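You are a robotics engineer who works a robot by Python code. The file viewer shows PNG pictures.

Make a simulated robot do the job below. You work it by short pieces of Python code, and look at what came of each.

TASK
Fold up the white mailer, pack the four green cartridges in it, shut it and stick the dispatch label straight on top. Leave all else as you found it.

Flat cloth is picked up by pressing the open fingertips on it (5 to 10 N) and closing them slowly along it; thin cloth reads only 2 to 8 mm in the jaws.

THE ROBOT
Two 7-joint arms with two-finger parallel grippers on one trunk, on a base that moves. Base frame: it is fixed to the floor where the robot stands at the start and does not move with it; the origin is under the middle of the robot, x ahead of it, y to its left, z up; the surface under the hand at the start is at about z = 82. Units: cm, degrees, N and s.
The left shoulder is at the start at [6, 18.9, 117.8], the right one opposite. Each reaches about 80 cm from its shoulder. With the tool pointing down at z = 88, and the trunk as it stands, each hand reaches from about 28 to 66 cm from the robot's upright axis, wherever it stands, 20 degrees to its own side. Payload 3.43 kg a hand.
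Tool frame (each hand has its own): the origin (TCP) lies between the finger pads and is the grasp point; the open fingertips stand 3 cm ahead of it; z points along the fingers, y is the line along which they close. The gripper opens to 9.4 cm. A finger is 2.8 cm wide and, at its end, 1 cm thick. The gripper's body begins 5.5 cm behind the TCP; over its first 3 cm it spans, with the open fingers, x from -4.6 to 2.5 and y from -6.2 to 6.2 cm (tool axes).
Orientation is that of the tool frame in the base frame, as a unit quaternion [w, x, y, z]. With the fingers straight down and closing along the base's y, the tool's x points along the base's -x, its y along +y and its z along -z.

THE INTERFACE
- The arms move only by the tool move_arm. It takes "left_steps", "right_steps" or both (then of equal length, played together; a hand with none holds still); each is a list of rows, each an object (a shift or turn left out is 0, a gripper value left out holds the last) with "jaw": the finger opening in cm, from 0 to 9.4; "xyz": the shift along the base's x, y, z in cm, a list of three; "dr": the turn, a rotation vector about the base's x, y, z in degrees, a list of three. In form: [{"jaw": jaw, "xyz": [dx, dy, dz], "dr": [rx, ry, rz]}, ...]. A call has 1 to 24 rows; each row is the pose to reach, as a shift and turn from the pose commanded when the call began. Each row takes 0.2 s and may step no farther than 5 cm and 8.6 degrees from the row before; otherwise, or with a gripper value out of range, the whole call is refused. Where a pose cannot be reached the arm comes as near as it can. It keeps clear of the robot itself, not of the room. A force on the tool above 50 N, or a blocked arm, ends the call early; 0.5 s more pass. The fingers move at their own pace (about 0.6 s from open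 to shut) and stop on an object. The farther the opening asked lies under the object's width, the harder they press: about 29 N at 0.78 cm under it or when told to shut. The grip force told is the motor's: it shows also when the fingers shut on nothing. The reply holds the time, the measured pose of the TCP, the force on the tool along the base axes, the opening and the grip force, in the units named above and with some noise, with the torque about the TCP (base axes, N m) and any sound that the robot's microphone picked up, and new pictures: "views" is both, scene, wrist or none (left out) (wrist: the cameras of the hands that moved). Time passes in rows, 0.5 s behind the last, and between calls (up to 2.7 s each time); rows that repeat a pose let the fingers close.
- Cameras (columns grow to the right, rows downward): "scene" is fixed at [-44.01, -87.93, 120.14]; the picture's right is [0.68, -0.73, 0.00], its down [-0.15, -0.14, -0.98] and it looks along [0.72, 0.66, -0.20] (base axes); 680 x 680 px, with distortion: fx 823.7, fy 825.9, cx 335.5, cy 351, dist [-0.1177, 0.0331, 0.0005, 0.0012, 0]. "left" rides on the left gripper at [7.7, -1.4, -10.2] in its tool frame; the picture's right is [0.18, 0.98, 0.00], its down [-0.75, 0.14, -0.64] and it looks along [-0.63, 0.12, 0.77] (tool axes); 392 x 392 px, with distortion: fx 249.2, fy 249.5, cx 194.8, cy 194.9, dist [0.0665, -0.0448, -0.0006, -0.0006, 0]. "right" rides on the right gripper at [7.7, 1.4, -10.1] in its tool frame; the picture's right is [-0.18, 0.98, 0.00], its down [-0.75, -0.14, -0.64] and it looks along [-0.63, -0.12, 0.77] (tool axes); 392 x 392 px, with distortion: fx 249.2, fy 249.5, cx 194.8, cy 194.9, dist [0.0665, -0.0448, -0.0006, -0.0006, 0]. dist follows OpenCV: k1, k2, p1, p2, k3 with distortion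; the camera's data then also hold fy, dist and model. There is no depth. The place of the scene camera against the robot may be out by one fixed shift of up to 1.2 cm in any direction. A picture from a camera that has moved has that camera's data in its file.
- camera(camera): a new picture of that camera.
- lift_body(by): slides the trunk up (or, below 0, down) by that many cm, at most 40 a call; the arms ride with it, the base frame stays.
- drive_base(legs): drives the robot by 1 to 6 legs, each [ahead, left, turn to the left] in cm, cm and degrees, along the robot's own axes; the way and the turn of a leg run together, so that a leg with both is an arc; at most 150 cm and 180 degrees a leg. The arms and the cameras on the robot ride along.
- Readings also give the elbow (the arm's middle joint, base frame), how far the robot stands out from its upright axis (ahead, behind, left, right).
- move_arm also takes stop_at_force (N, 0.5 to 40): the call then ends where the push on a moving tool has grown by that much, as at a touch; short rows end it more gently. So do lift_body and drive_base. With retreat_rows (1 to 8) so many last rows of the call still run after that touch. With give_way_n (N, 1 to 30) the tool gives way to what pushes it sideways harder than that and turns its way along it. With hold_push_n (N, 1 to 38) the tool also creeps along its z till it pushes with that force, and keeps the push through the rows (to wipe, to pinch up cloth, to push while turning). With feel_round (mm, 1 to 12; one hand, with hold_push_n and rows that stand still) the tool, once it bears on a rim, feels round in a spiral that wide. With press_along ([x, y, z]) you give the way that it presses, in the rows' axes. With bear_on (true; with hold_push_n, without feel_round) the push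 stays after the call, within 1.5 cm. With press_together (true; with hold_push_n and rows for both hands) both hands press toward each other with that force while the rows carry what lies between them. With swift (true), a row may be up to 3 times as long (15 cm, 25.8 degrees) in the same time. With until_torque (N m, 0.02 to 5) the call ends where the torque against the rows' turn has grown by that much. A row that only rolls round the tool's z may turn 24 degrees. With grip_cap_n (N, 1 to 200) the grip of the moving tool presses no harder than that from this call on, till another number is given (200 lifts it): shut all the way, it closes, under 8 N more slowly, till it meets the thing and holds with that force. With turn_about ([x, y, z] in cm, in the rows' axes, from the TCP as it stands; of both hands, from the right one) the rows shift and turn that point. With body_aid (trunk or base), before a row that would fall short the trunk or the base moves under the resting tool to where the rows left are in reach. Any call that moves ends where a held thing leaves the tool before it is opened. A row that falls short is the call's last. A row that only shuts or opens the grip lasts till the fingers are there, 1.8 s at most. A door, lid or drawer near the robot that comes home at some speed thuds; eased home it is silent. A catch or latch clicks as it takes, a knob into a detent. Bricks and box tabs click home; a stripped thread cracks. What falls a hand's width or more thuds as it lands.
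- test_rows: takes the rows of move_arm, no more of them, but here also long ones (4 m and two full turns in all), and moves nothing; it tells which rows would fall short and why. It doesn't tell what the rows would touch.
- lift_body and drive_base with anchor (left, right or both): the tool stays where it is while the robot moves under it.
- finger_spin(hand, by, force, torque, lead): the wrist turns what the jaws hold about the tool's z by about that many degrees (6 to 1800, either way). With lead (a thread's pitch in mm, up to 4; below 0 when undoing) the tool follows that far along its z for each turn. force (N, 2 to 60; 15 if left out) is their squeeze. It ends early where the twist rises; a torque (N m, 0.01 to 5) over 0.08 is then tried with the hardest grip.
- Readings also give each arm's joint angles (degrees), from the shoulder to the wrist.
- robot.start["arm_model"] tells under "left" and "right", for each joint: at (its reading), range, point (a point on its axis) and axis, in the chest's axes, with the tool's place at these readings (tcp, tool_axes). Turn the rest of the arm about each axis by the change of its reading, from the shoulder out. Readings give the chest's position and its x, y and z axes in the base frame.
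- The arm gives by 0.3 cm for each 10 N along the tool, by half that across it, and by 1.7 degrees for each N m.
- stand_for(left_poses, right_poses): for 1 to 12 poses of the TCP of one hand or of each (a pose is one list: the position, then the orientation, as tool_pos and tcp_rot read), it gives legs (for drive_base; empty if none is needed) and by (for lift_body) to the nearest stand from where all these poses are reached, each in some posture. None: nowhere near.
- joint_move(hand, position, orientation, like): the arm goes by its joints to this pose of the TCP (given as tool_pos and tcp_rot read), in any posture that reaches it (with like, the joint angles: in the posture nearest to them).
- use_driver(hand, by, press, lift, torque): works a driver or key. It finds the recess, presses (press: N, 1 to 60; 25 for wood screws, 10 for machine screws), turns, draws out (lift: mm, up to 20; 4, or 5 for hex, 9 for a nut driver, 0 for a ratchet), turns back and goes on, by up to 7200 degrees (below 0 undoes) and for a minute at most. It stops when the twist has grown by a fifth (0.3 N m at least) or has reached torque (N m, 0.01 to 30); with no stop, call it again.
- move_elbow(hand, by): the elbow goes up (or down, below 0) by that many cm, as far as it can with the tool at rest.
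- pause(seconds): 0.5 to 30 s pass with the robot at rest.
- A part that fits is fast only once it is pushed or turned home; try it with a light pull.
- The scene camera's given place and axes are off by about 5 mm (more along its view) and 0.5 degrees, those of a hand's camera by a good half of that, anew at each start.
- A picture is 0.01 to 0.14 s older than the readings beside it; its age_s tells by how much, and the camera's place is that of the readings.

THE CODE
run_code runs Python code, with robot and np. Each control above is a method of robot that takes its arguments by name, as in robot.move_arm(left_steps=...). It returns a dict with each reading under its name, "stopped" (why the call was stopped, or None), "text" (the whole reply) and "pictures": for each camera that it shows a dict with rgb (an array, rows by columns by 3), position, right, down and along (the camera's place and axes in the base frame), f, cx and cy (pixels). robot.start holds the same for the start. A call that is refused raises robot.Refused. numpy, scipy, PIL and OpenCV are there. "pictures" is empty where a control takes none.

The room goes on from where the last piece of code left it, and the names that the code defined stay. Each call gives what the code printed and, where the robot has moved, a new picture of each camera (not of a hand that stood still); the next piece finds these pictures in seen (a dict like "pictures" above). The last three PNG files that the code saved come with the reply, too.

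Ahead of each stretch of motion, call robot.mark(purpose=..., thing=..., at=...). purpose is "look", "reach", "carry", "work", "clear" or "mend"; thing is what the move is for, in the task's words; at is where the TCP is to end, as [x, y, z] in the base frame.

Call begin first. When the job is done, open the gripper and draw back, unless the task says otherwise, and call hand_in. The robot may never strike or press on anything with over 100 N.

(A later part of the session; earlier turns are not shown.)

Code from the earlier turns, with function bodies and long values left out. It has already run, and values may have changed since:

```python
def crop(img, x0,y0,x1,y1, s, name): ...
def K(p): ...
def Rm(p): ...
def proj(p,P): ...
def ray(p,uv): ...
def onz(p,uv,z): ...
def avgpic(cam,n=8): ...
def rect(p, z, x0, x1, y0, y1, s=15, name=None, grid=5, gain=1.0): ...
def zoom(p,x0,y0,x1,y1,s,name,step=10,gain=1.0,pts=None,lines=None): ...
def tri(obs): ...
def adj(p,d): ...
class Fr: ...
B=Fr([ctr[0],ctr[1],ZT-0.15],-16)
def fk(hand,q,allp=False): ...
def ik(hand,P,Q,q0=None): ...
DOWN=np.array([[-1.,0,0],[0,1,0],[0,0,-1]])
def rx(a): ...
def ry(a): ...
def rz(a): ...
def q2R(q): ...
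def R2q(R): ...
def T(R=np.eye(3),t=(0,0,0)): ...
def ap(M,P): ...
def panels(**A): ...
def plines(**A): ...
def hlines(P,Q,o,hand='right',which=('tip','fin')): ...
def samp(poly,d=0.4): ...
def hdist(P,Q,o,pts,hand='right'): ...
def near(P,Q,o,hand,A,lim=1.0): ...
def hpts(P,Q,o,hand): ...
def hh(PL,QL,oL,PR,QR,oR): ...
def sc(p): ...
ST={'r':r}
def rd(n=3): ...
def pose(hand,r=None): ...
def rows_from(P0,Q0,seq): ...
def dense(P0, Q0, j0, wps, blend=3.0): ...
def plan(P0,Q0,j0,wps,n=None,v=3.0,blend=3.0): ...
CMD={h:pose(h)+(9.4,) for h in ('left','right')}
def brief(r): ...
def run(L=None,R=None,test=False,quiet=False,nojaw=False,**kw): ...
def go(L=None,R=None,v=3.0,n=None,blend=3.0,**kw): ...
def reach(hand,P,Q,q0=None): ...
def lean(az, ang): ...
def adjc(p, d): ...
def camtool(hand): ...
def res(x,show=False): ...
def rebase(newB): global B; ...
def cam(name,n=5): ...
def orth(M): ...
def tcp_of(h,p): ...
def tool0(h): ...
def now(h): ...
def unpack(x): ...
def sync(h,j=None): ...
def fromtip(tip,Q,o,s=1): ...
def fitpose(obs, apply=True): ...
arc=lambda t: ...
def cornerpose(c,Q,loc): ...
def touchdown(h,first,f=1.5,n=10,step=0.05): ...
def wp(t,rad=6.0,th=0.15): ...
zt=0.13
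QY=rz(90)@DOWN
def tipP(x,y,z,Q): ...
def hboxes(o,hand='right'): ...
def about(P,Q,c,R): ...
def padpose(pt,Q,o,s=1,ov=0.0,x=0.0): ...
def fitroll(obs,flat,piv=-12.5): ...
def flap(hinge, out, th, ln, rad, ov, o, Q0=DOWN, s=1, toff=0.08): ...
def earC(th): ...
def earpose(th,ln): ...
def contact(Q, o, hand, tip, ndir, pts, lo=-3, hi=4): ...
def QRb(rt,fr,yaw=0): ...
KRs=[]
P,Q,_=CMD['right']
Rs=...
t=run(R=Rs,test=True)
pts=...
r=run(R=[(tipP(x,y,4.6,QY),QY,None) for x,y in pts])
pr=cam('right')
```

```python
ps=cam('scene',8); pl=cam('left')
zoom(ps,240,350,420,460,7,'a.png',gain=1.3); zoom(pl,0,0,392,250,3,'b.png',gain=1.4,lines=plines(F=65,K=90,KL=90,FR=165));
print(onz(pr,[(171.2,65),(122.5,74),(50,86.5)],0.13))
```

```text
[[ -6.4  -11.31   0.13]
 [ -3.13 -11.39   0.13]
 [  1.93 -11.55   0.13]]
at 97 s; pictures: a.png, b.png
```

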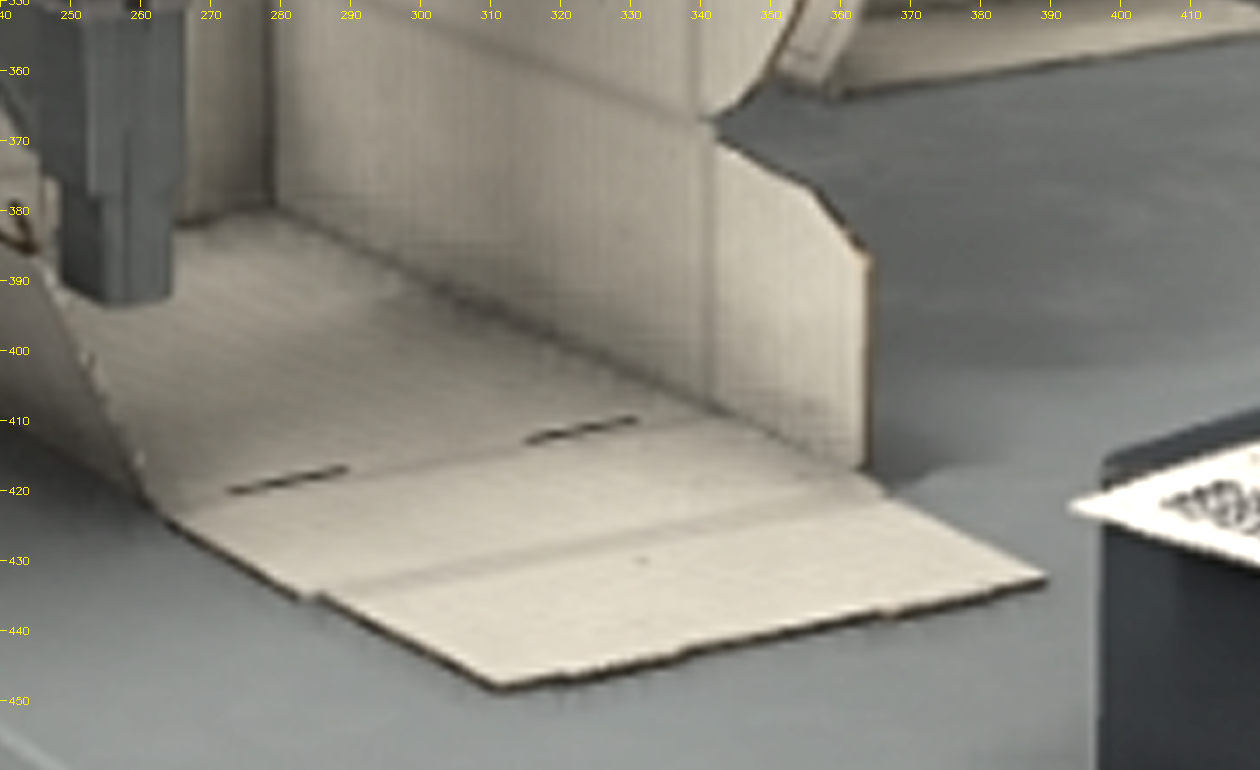

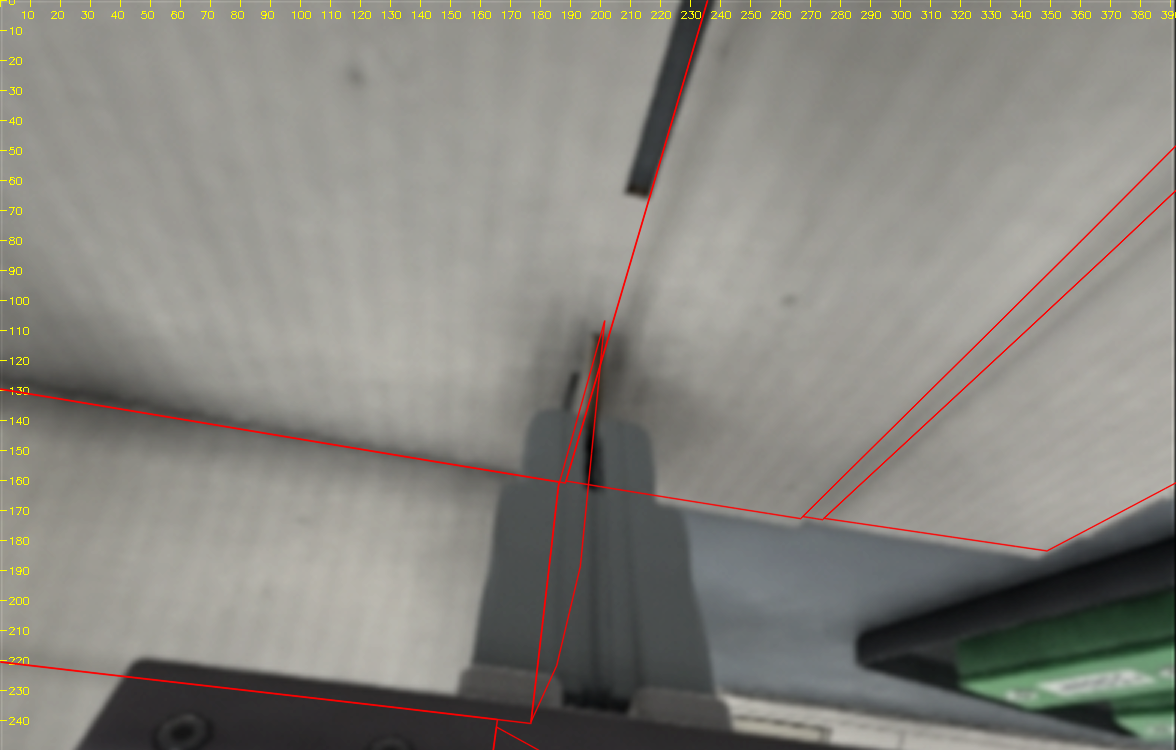

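```python
fitpose([(pr,(-5.79,-11.93,zt),(171.2,65)),(pr,(-2.56,-11.93,zt),(122.5,74)),(pr,(2.56,-11.93,zt),(50,86.5)),(pl,(-2.56,11.93,zt),(212,64.8)),(pl,(2.56,11.93,zt),(191.5,124)),
 (ps,(-5.79,-11.93,zt),(272.5,420.2)),(ps,(-2.56,-11.93,zt),(289.5,416.9)),(ps,(2.56,-11.93,zt),(315,413)),(ps,(5.79,-11.93,zt),(331,409.7)),(ps,(-7.33,-28.05,zt),(311,447.3)),(ps,(7.33,-28.05,zt),(389.3,432.2))])
LABW=np.array([[40.94,-27.02,85.35],[41.51,-19.39,85.4],[52.83,-20.21,85.45],[52.25,-27.83,85.45]]); print(B.l(LABW))
sync('right',0); PL,QL,_=CMD['left']
Rw=[(tipP(-4.6,-10.4,4.7,rz(-8)@QY),rz(-8)@QY,0),(tipP(-3.2,-15.5,5.0,QRb(8,0,70)),QRb(8,0,70),0),(tipP(4,-22.8,5.2,QRb(32,2,25)),QRb(32,2,25),0),(tipP(11,-22.2,4.6,QRb(45,4)),QRb(45,4),0),(tipP(11.1,-17.6,4.0,QRb(45,4)),QRb(45,4),0)]
Rs=plan(*CMD['right'],Rw,n=19,blend=1.5)
A=dict(F=74,K=90,KL=90,KR=3,FR=82)
for P,Q,j in Rs[5:]: print((P+Q@[0,0,3]),near(P,Q,0,'right',A,1.0))
Ls=[(PL+[0,0,-0.3*min(1,(i+1)/4)],QL,None) for i in range(len(Rs))]
t=run(Ls,Rs,test=True)
```

```text
shift [-0.28  0.4  -1.54] res [-0.46 -1.09  0.   -1.19 -0.77 -0.69  2.48  0.21  3.94  0.84 -0.13 -0.38 -0.53  0.01 -0.43 -0.59 -0.74 -0.05 -0.26  0.36 -0.42 -0.22]
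[[ -0.89 -50.37   7.32]
 [ -2.46 -42.88   7.37]
 [  8.64 -40.52   7.42]
 [ 10.2  -48.     7.42]]
[ -1.94 -16.84   5.  ] []
[ -1.03 -17.79   5.01] []
[ -0.1  -18.74   5.03] []
[  0.85 -19.69   5.06] []
[  1.82 -20.66   5.1 ] []
[  2.8  -21.63   5.14] []
[  3.82 -22.57   5.18] []
[  5.34 -22.67   5.07] []
[  7.03 -22.52   4.92] []
[  8.74 -22.38   4.78] []
[ 10.46 -22.21   4.64] []
[ 11.04 -20.21   4.34] []
[ 11.08 -18.31   4.09] []
[ 11.1 -17.6   4. ] []
every row is in reach
at 97 s; pictures: scene
```

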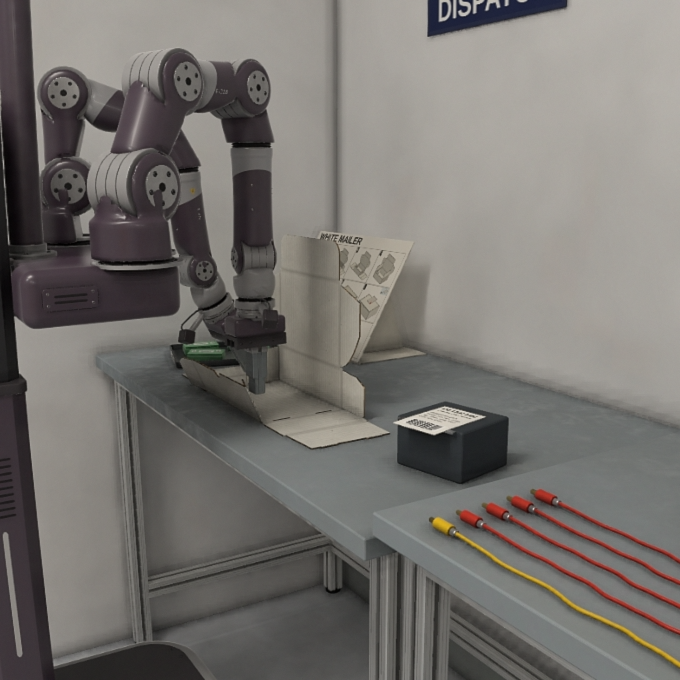

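```python
robot.mark(purpose='reach',thing='white mailer back right ear',at=B.w(Rs[-1][0]).tolist())
r=run(Ls,Rs)
ps=cam('scene',6); zoom(ps,150,260,480,460,4,'a.png',gain=1.3,lines=plines(**A));
pr=cam('right'); zoom(pr,0,0,392,250,3,'c.png',gain=1.3,lines=plines(**A));
```

```text
t=101.3 stopped=None
 left P=[ 0.22 11.74  5.81] z=[ 0.48  0.02 -0.88] y=[-0.04  1.    0.  ] F=[-3.99  1.55 14.3 ] T=[-0.14 -0.54  0.11] open=0.24 grip=28.5
 right P=[ 10.95 -19.86   6.02] z=[ 0.05  0.71 -0.7 ] y=[-0.05  0.71  0.71] F=[-0.06  0.92  0.1 ] T=[-0.01 -0.01 -0.01] open=0.00 grip=20.0
 left joints allow a turn about the tool's z of: [350.0, 0.0] | right joints allow a turn about the tool's z of: [60.0, -270.0] | stops so far: 1, the hardest at 72 N
at 101 s; pictures: scene, right, a.png, c.png
```

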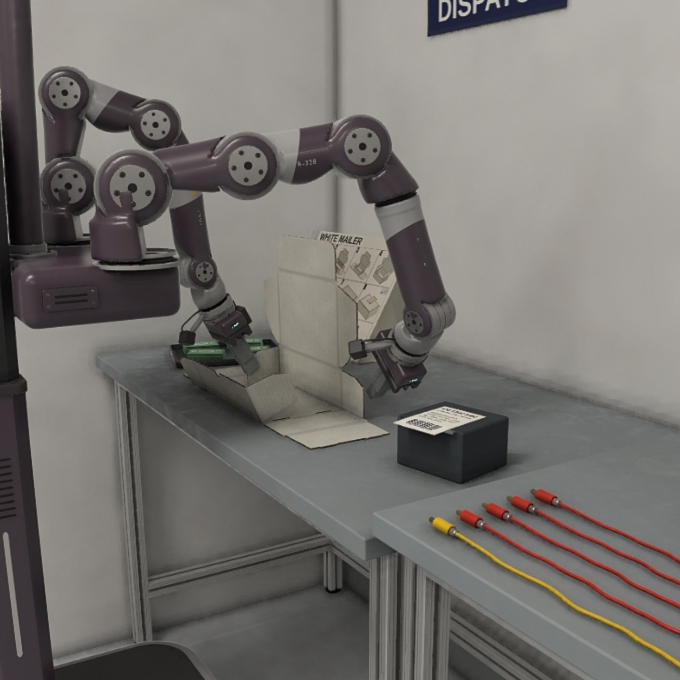

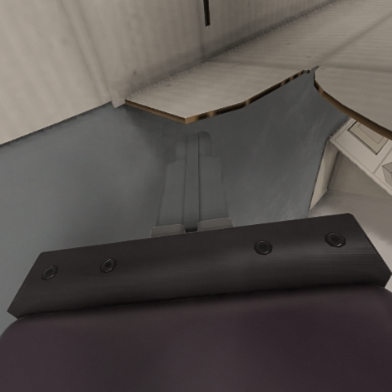

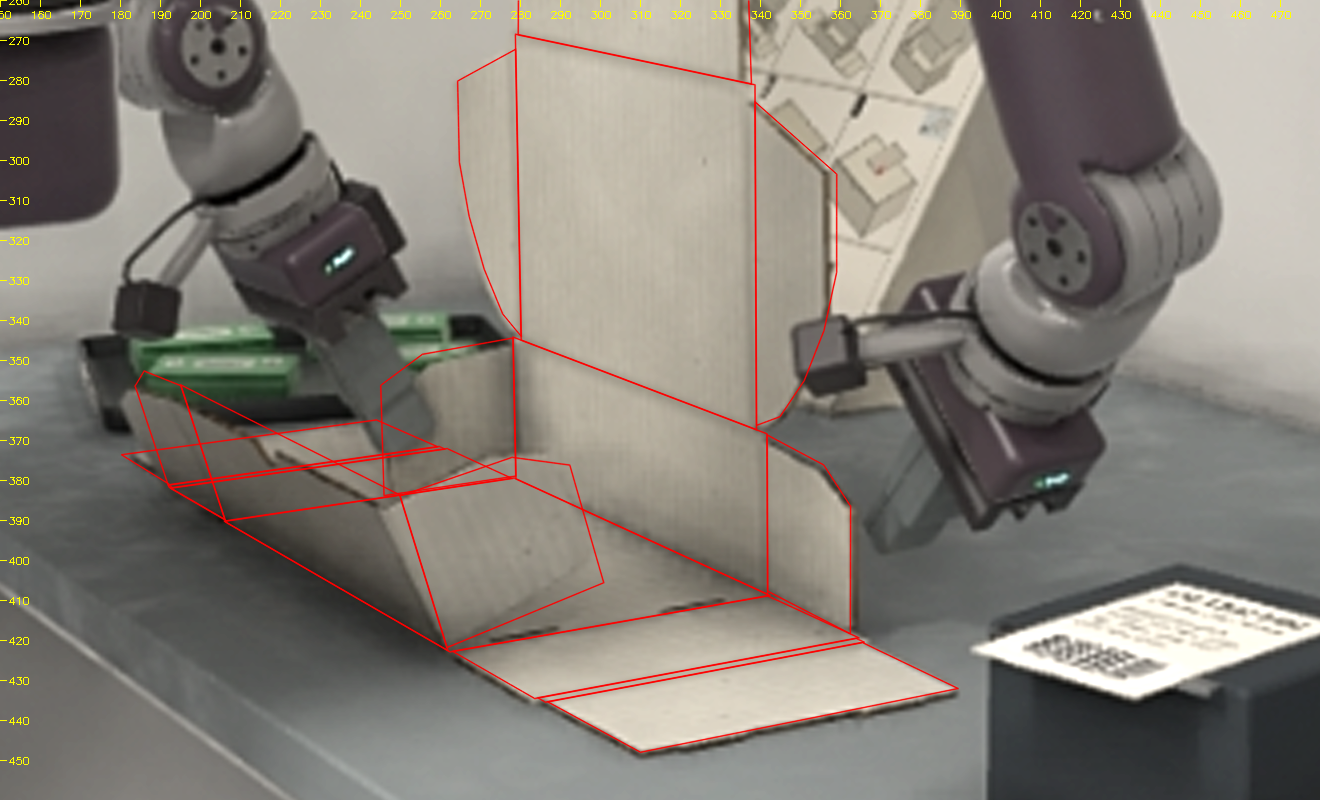

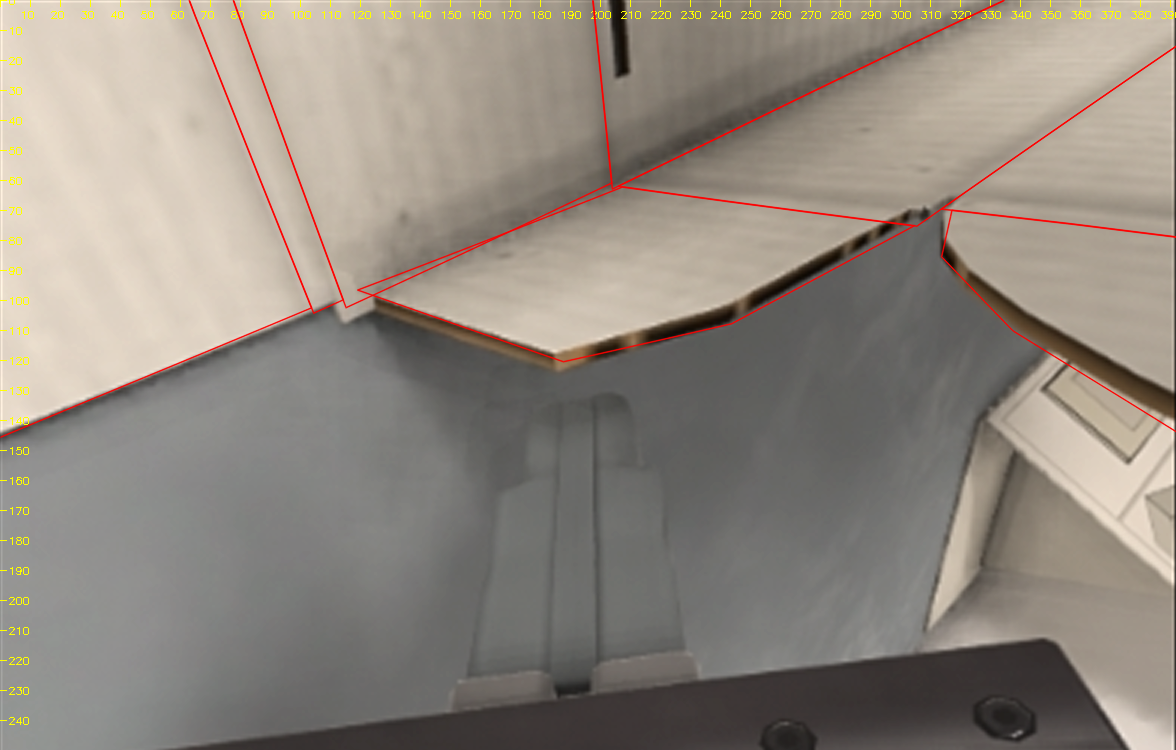

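```python
sync('right',0)
Rs=[(P+[-0.05,0.1,0],Q,None) for P,Q,j in KRs]
robot.mark(purpose='work',thing='white mailer back right ear',at=B.w(Rs[-1][0]).tolist())
r=run(R=Rs[:6])
pr=cam('right'); zoom(pr,0,0,392,250,3,'c.png',gain=1.3,lines=plines(F=70,K=91,KL=90,KR=92,FR=90));
```

```text
t=102.9 stopped=None
 left P=[ 0.27 11.75  5.81] z=[ 0.48  0.02 -0.88] y=[-0.04  1.    0.  ] F=[-2.06  3.15 16.2 ] T=[-0.23 -0.34  0.04] open=0.24 grip=28.9
 right P=[  1.49 -14.54   6.65] z=[ 0.35  0.46 -0.82] y=[-0.18  0.89  0.42] F=[ 1.25 -4.32  1.8 ] T=[-0.01 -0.03 -0.1 ] open=0.00 grip=19.8
 right joints allow a turn about the tool's z of: [140.0, -200.0] | stops so far: 1, the hardest at 72 N
at 103 s; pictures: scene, right, c.png
```

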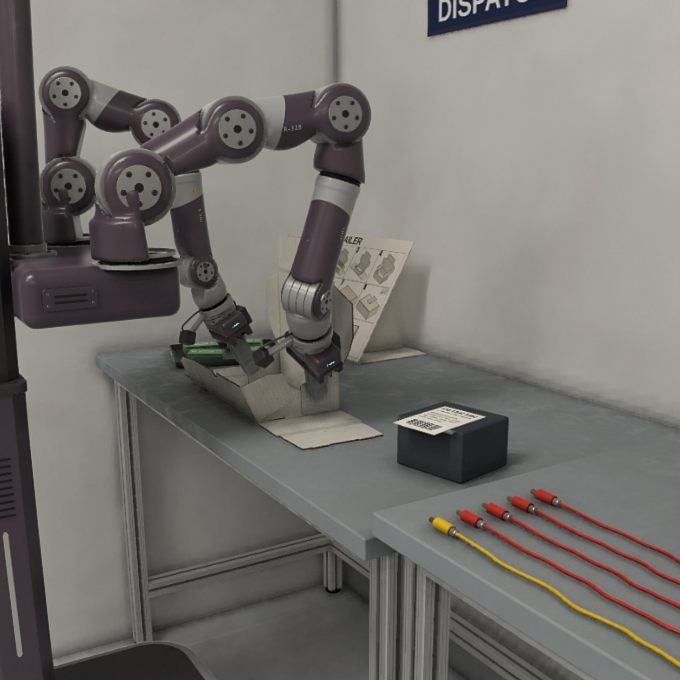

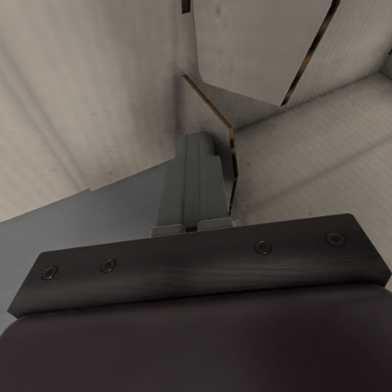

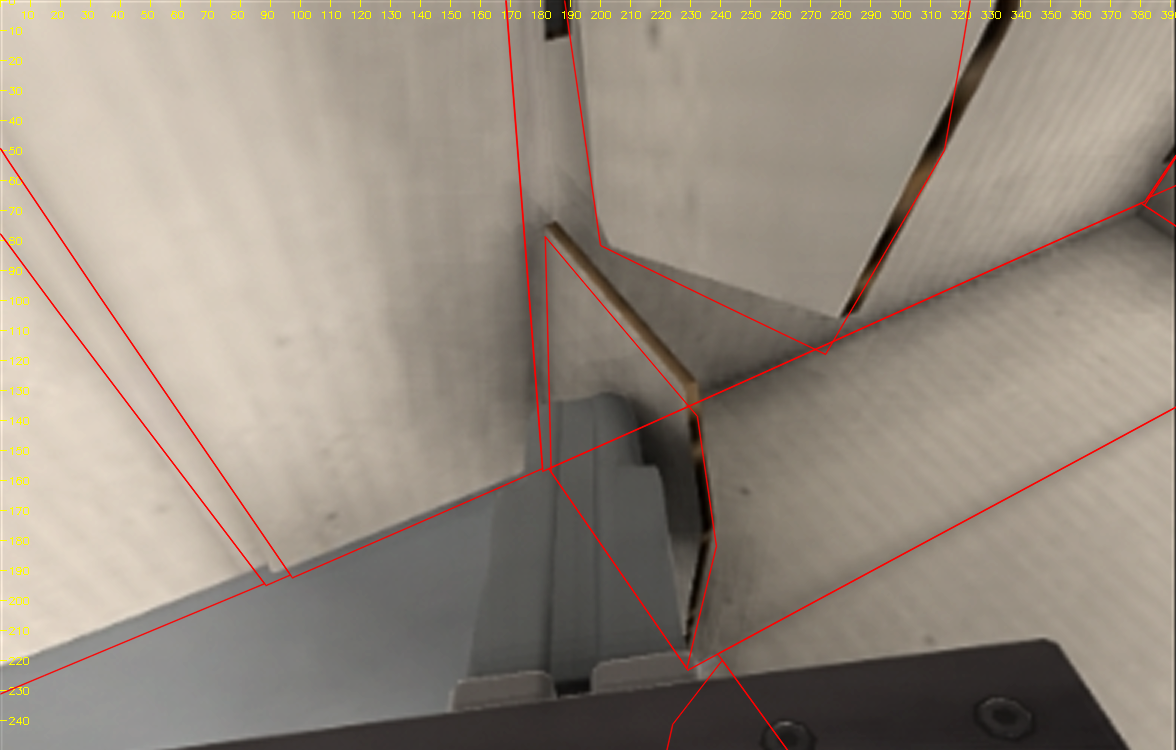

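```python
PL,QL,_=CMD['left']
seqR=[Rs[5],Rs[5],((Rs[5][0]+Rs[6][0])/2,Rs[6][1],None)]+Rs[6:]+[(Rs[-1][0]+[0.1,0,0],Rs[-1][1],None)]
seqL=[(PL+[0,0,d],QL,None) for d in (0.25,0.45,0.45,0.4,0.2,0,0,0,0)]
r=run(seqL,seqR)
pr=cam('right'); zoom(pr,0,0,392,250,3,'c.png',gain=1.3,lines=plines(F=70,K=91,KL=90,KR=171,FR=90));
ps=cam('scene',6); zoom(ps,150,260,480,460,4,'a.png',gain=1.3,lines=plines(F=70,K=91,KL=90,KR=171,FR=90));
```

```text
t=104.9 stopped=None
 left P=[ 0.47 11.8   5.75] z=[ 0.48  0.02 -0.88] y=[-0.04  1.    0.  ] F=[-0.62  0.34 11.9 ] T=[-0.18 -0.13  0.19] open=0.24 grip=29.0
 right P=[ 4.78 -7.87  6.46] z=[ 0.42  0.26 -0.87] y=[-0.11  0.97  0.23] F=[-2.44 -0.19 -0.3 ] T=[-0.03  0.03 -0.01] open=0.00 grip=20.2
 left joints allow a turn about the tool's z of: [350.0, 0.0] | right joints allow a turn about the tool's z of: [150.0, -190.0] | stops so far: 1, the hardest at 72 N
at 105 s; pictures: scene, right, c.png, a.png
```

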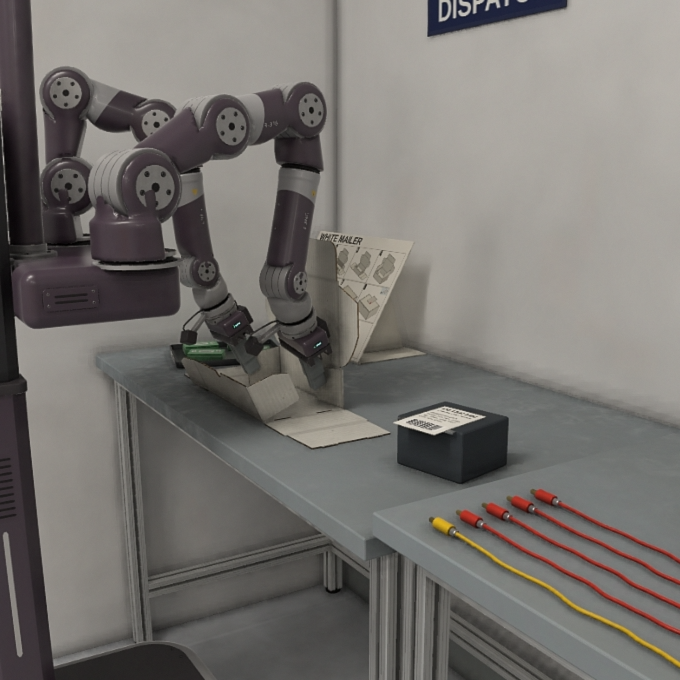

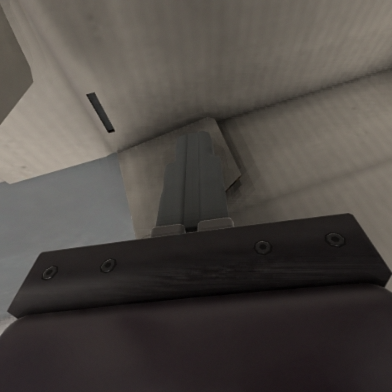

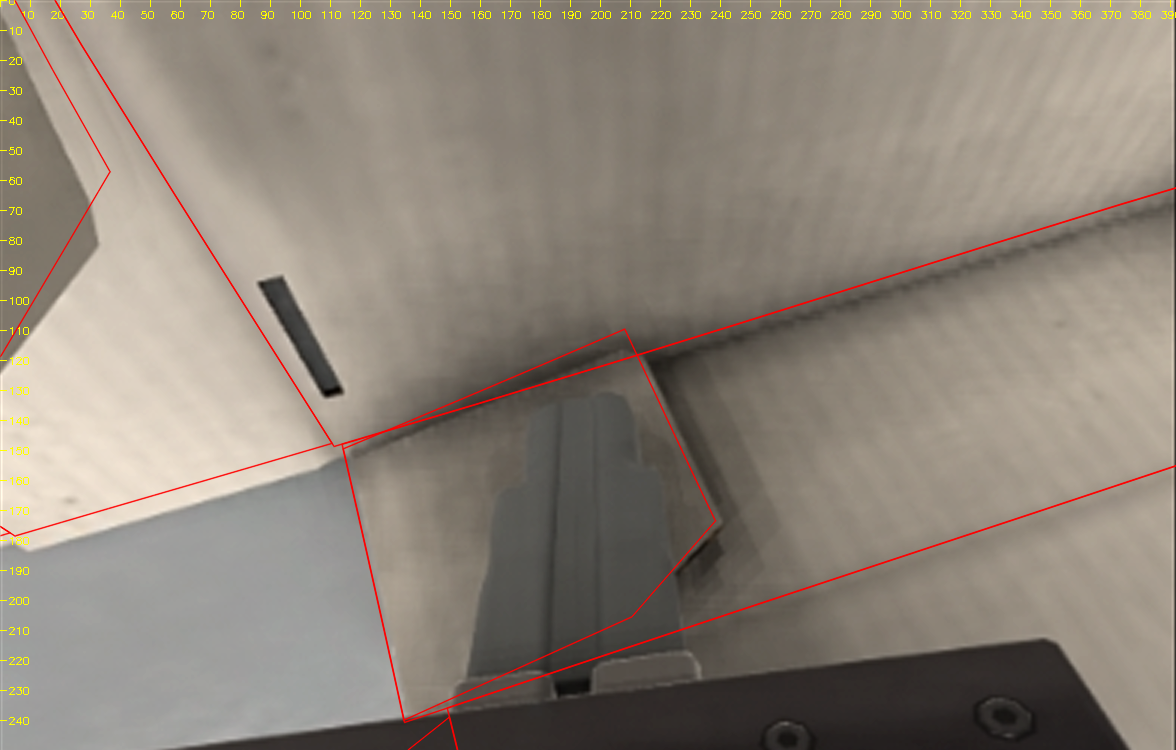

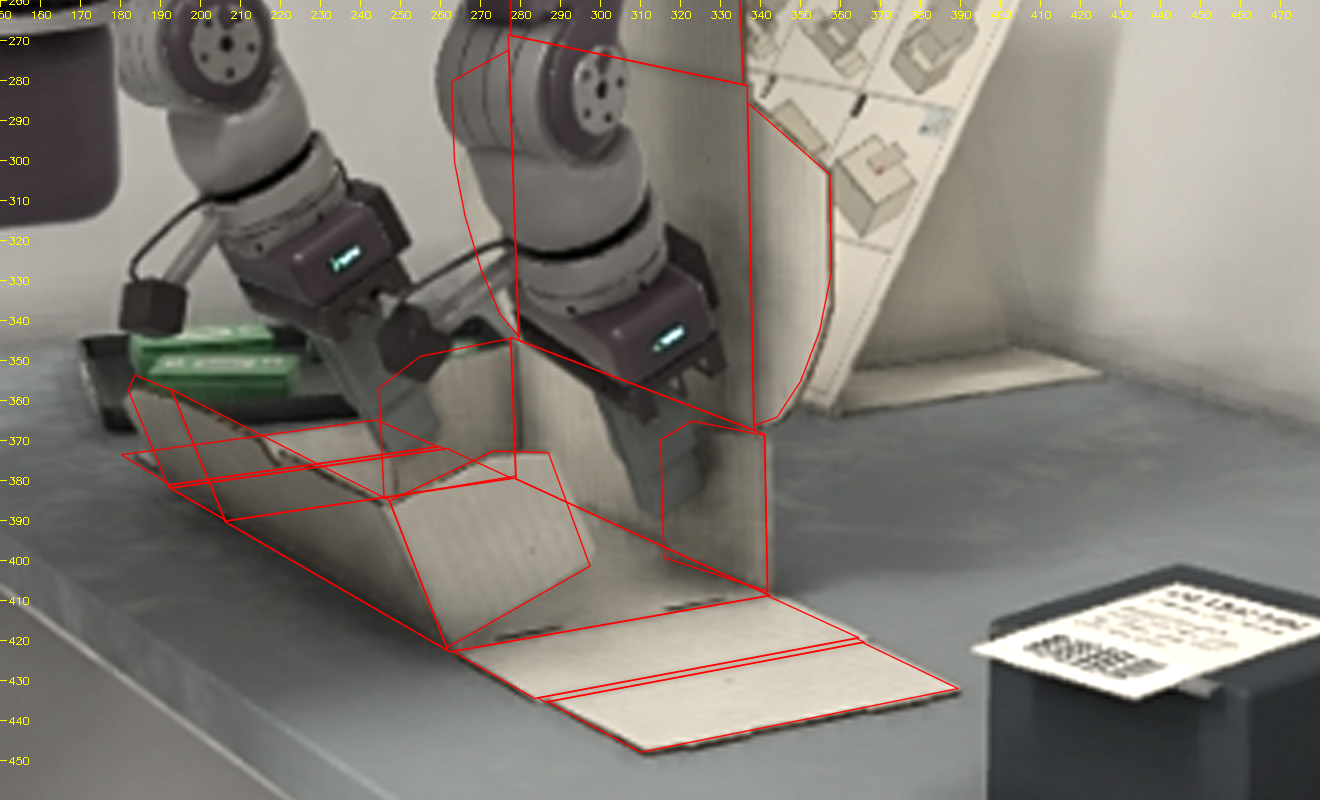

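```python
sync('right',0); PL,QL,_=CMD['left']; PLh,QLh=PL.copy(),QL.copy()
XS=0.9
Qa=QRb(20,0)
Rw=[(KRs[8][0],KRs[8][1],0),(KRs[6][0]+[0,0,0.4],KRs[6][1],0),(tipP(2.4,-15.5,5.2,QRb(22,17)),QRb(22,17),0),(tipP(XS,-27.5,5.6,QRb(20,2)),QRb(20,2),0),(tipP(XS,-29.4,4.2,Qa),Qa,0),(tipP(XS,-29.4,2.6,Qa),Qa,0)]
Rs=plan(*CMD['right'],Rw,n=15,blend=1.0)
angs=[0]*6+[0.4,1.1,2,2.9,3.7,4.4,4.8,5,5]
Ls=[about(PLh,QLh,[0,12.5,0],rx(-a))+(None,) for a in angs]
t=run(Ls,Rs,test=True)
if 'short' not in t['text']:
    robot.mark(purpose='reach',thing='white mailer right side flap',at=B.w(Rs[-1][0]).tolist())
    r=run(Ls,Rs)
    A=dict(F=70,K=90,KL=90,KR=89,FR=90)
    def tilted(a,A,piv=12.5):
        Mt=T(rx(a),np.array([0,piv,0])-rx(a)@np.array([0,piv,0])); return [ap(Mt,l) for l in plines(**A)]
    pr=cam('right'); zoom(pr,0,0,392,250,3,'c.png',gain=1.3,lines=tilted(-3.6,A));
    ps=cam('scene',6); zoom(ps,150,260,480,460,4,'a.png',gain=1.3,lines=tilted(-3.6,A));
```

```text
left hand would fall short: row 8, 9, 10, 11, 12, 13, 14, 15 (row 8: joint 3, 7 at its end (1 is at the shoulder); short by 0.3 cm and 2.0 degrees; another posture of the arm reaches the last pose; with body_aid the robot looks for a place from which the rows are in reach)
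at 105 s; pictures: scene
```

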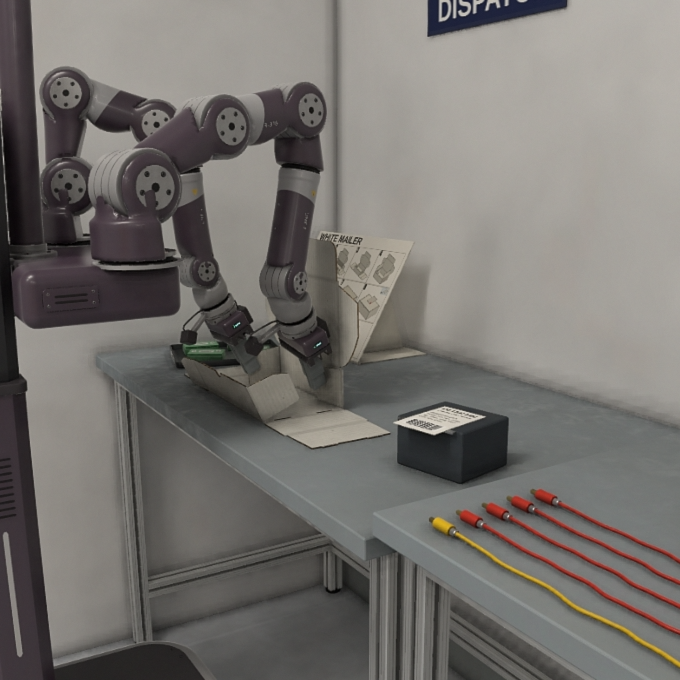

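```python
print(ST['r']['left_joint angles'])
def tiltL(a,yw):
    P,Q=about(PLh,QLh,[8,12.25,0],rz(yw)); return about(P,Q,[0,12.5,0],rx(-a))+(None,)
for yw in (-8,-4,4,8):
    print(yw,end=' '); t=run([tiltL(5*s,yw*s) for s in (0.25,0.5,0.75,1)],test=True)
```

```text
[-19.6, 1.1, 96.2, 76.2, -152.0, 22.7, 173.2]
-8 left hand would fall short: row 1, 2, 3, 4 (row 1: joint 3, 7 at its end (1 is at the shoulder); short by 0.5 cm and 3.0 degrees; another posture of the arm reaches the last pose; with body_aid the robot looks for a place from which the rows are in reach)
-4 left hand would fall short: row 1, 2, 3, 4 (row 1: joint 3, 7 at its end (1 is at the shoulder); short by 0.4 cm and 2.0 degrees; another posture of the arm reaches the last pose; with body_aid the robot looks for a place from which the rows are in reach)
4 left hand would fall short: row 2, 3, 4 (row 2: joint 3, 7 at its end (1 is at the shoulder); short by 0.2 cm and 4.0 degrees; another posture of the arm reaches the last pose; with body_aid the robot looks for a place from which the rows are in reach)
8 left hand would fall short: row 2, 3, 4 (row 2: joint 3, 7 at its end (1 is at the shoulder); short by 0.2 cm and 4.0 degrees; another posture of the arm reaches the last pose; with body_aid the robot looks for a place from which the rows are in reach)
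at 105 s; pictures: scene
```

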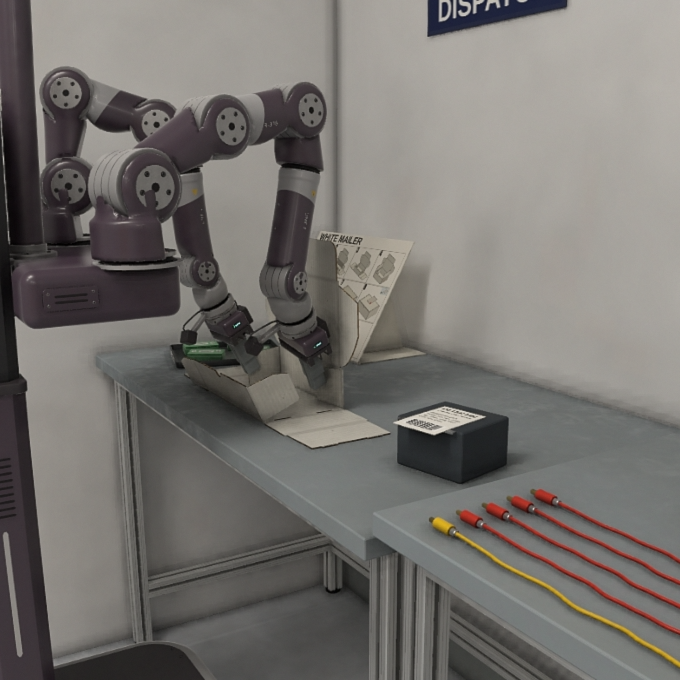

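```python
rr_=ST['r']; Ax=np.array(rr_['chest axes']); cc=np.array(rr_['chest position']); print(B.l(cc))
def reach2(hand,P,Q,sh,q0):
    c=cc+Ax.T@np.array([sh[0],sh[1],sh[2] if len(sh)>2 else 0]); return ik(hand,Ax@(B.w(P)-c),Ax@B.R@Q,q0)
for sh in [(-3,0),(-6,0),(-9,0),(0,3),(0,6),(-4,3),(-6,4),(-8,4),(-8,7)]:
    q=np.array(rr_['left_joint angles'])
    es=[]
    for s in np.linspace(0.2,1,5): q,e=reach2('left',PLh,QLh,np.array(sh)*s,q); es.append(e)
    q1=q.copy()
    for s in (0.3,0.6,1): q1,e=reach2('left',*tiltL(5*s,0)[:2],sh,q1)
    print(sh,round(max(es),2),q.round(0),q1.round(0),round(e,2))
```

```text
[-36.12  -0.13  39.98]
(-3, 0) 0.53 [ -17.    6.   93.   72. -152.   20.  170.] [ -15.    5.   93.   71. -152.   16.  170.] 1.61
(-6, 0) 0.4 [ -15.   12.   88.   68. -151.   17.  167.] [ -13.    8.   93.   63. -154.   12.  170.] 1.07
(-9, 0) 0.28 [ -14.   18.   82.   65. -148.   14.  163.] [ -11.   12.   93.   55. -156.    8.  170.] 0.57
(0, 3) 0.58 [ -27.    5.   93.   76. -142.   22.  170.] [ -24.    3.   93.   75. -143.   19.  170.] 1.73
(0, 6) 0.49 [ -33.    8.   89.   75. -135.   23.  169.] [ -30.    5.   93.   73. -138.   19.  170.] 1.17
(-4, 3) 0.4 [ -22.   11.   87.   71. -143.   19.  166.] [ -20.    7.   93.   67. -148.   15.  170.] 0.91
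(-6, 4) 0.29 [ -23.   17.   82.   70. -139.   18.  163.] [ -19.    9.   93.   61. -148.   13.  170.] 0.35
(-8, 4) 0.2 [ -21.   21.   77.   68. -138.   16.  160.] [ -18.   12.   93.   56. -150.   10.  170.] 0.0
(-8, 7) 0.11 [ -26.   25.   72.   70. -130.   17.  157.] [ -23.   17.   85.   61. -143.   12.  168.] 0.0
at 105 s; pictures: none, as the robot has not moved
```

```python
robot.mark(purpose='reach',thing='white mailer right side flap',at=B.w(now('right')[0]).tolist())
PLm=now('left')
r=robot.drive_base(legs=[[-8,6,0]],anchor='both'); ST['r']=r; brief(r)
print(r['left_joint angles'],r['right_joint angles'],B.l(r['chest position']),PLm[0],now('left')[0])
ps=cam('scene',6); zoom(ps,150,260,480,460,4,'a.png',gain=1.3,lines=plines(F=70,K=91,KL=90,KR=171,FR=90));
```

```text
t=105.4 stopped=None
 left P=[ 0.47 11.8   5.75] z=[ 0.48  0.02 -0.88] y=[-0.04  1.    0.  ] F=[-0.97  1.18 11.7 ] T=[-0.22 -0.21  0.2 ] open=0.24 grip=29.1
 right P=[ 4.78 -7.88  6.48] z=[ 0.42  0.26 -0.87] y=[-0.11  0.97  0.23] F=[-2.26 -0.45  0.1 ] T=[ 0.    0.06 -0.02] open=0.00 grip=19.8
 stops so far: 1, the hardest at 72 N | cut short: leg 1
[-19.6, 1.2, 96.2, 76.2, -151.9, 22.7, 173.2] [-12.5, 57.8, 9.2, 125.6, -14.0, -41.6, 22.1] [-36.13  -0.13  39.98] [ 0.32 11.78  5.94] [ 0.32 11.79  5.94]
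at 105 s; pictures: scene, a.png
```

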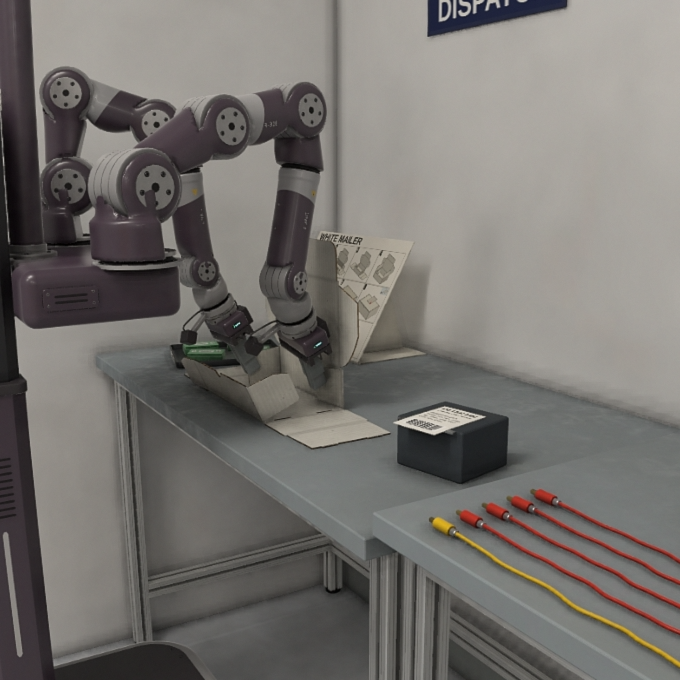

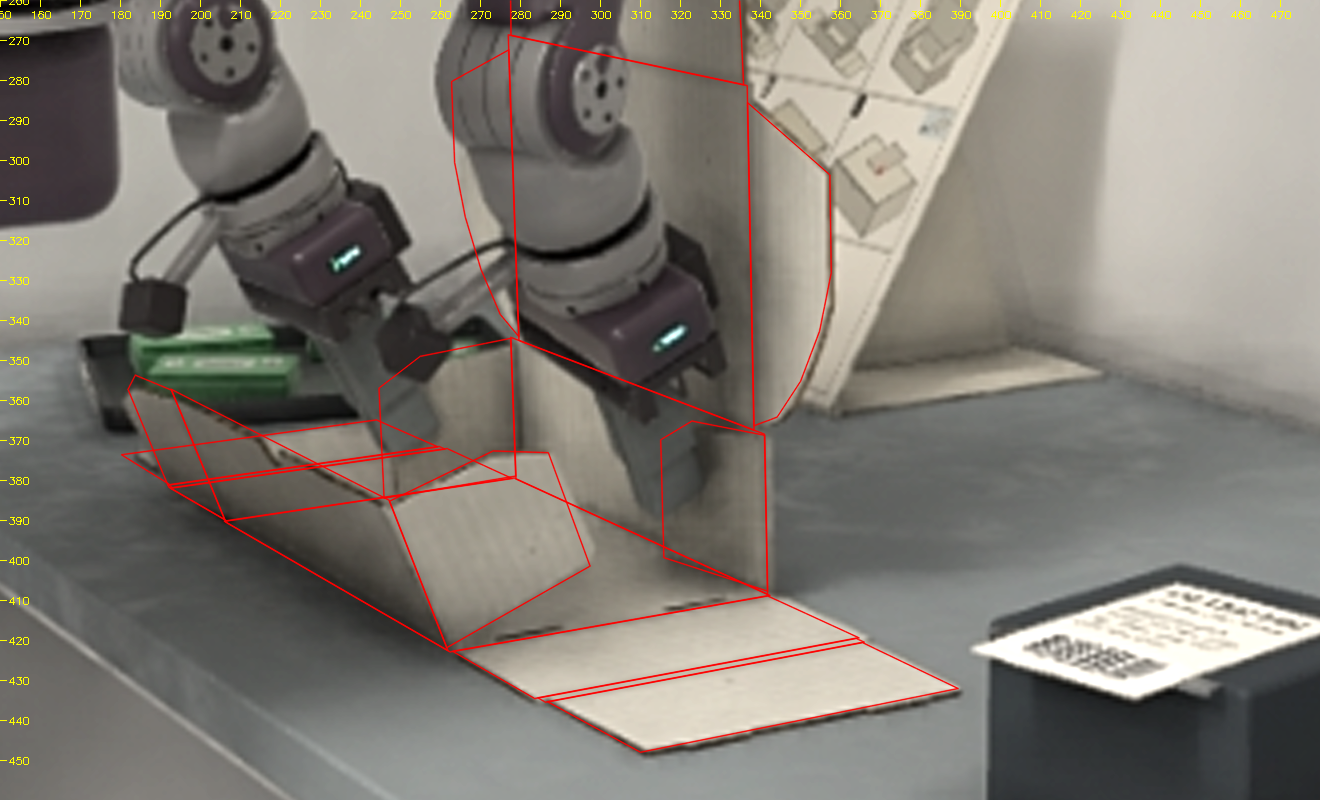

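```python
print(r['text'][-500:])
def unlean(d):
    c=PLh+QLh@np.array([-1.45,0,0.55]); return about(PLh,QLh,c,ry(d))
def tiltL2(a,d):
    P,Q=unlean(d); return about(P,Q,[0,12.5,0],rx(-a))+(None,)
for d in (6,10,14,18,22):
    print(d,end=' '); t=run([tiltL2(0,d*s) for s in (0.25,0.5,0.75,1)]+[tiltL2(a,d) for a in (1.5,3,4,5)],test=True)
    q=np.array(rr_['left_joint angles'])
    for s in (0.2,0.4,0.6,0.8,1): q,e=reach2('left',*unlean(d*s),(0,0),q)
    print(q.round(0),round(e,2))
```

```text
3, 0.2, 0.1]
right_ft_torque: [0.02, 0.06, -0.02]
right_opening: 0.0
right_grip_force: 19.8
right_joint angles: [-12.5, 57.8, 9.2, 125.6, -14.0, -41.6, 22.1]
right_elbow: [50.61, 9.31, 129.79]
trunk travel left (down, up): [-75.3, 23.7]
robot x, y, heading: [20.92, 31.22, -16.1]
stands out: [43.5, 24.5, 27.2, 26.7]
chest position: [21.07, 31.04, 118.01]
chest axes: [[0.9606, -0.2778, -0.0002], [0.2778, 0.9606, 0.0001], [0.0001, -0.0002, 1.0]]
stops so far: 1, the hardest at 72 N
cut short: leg 1
6 left hand would fall short: row 8 (row 8: joint 3, 7 at its end (1 is at the shoulder); short by 0.4 cm and 3.0 degrees; another posture of the arm reaches the last pose; with body_aid the robot looks for a place from which the rows are in reach)
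[ -18.    3.   91.   78. -150.   15.  169.] 0.0
10 every row is in reach
[ -17.    7.   85.   80. -146.   11.  164.] 0.0
14 every row is in reach
[ -16.   13.   76.   85. -143.    8.  160.] 0.0
18 every row is in reach
[ -15.   20.   64.   90. -139.    6.  156.] 0.0
22 every row is in reach
[ -14.   29.   49.   98. -136.    4.  152.] 0.0
at 105 s; pictures: scene
```

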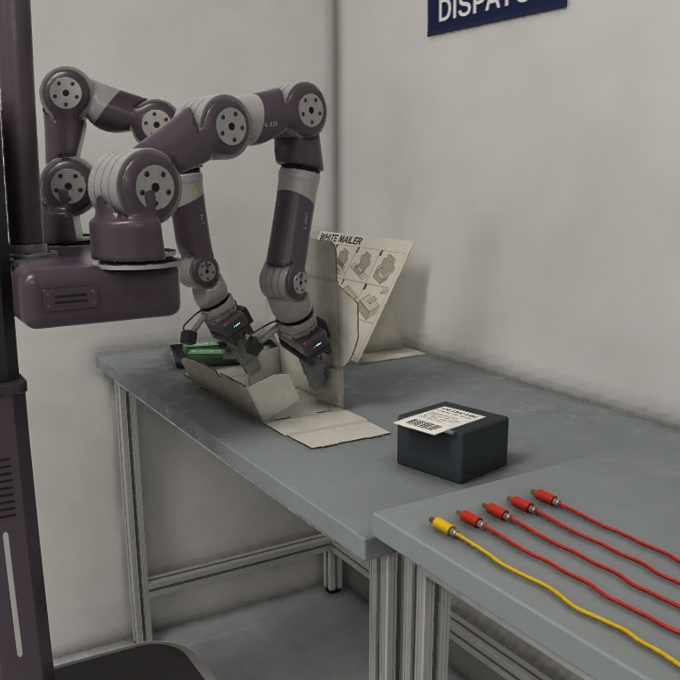

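```python
Ls=[tiltL2(0,d) for d in (1.5,4,6.5,9,10.5,11)]+[tiltL2(a,11) for a in [0.4,1.1,2,2.9,3.7,4.4,4.8,5,5]]
t=run(Ls,Rs,test=True)
if 'short' not in t['text']:
    robot.mark(purpose='reach',thing='white mailer right side flap',at=B.w(Rs[-1][0]).tolist())
    r=run(Ls,Rs)
    A=dict(F=70,K=90,KL=90,KR=89,FR=90)
    def tilted(a,A,piv=12.5):
        Mt=T(rx(a),np.array([0,piv,0])-rx(a)@np.array([0,piv,0])); return [ap(Mt,l) for l in plines(**A)]
    pr=cam('right'); zoom(pr,0,0,392,250,3,'c.png',gain=1.3,lines=tilted(-3.6,A));
    ps=cam('scene',6); zoom(ps,150,260,480,460,4,'a.png',gain=1.3,lines=tilted(-3.6,A));
```

```text
every row is in reach
t=109.3 stopped=None
 left P=[ 0.47 12.21  6.62] z=[ 0.31 -0.04 -0.95] y=[-0.04  1.   -0.05] F=[-0.09 -0.76  7.9 ] T=[ 0.26 -0.39  0.  ] open=0.23 grip=29.3
 right P=[  1.05 -30.67   5.36] z=[ 0.    0.34 -0.94] y=[0.   0.94 0.34] F=[-0.26 -0.18  0.3 ] T=[-0.03 -0.04  0.01] open=0.00 grip=20.2
 left joints allow a turn about the tool's z of: [0.0, 0.0] | right joints allow a turn about the tool's z of: [70.0, -270.0] | stops so far: 1, the hardest at 72 N
at 109 s; pictures: scene, right, left, c.png, a.png
```

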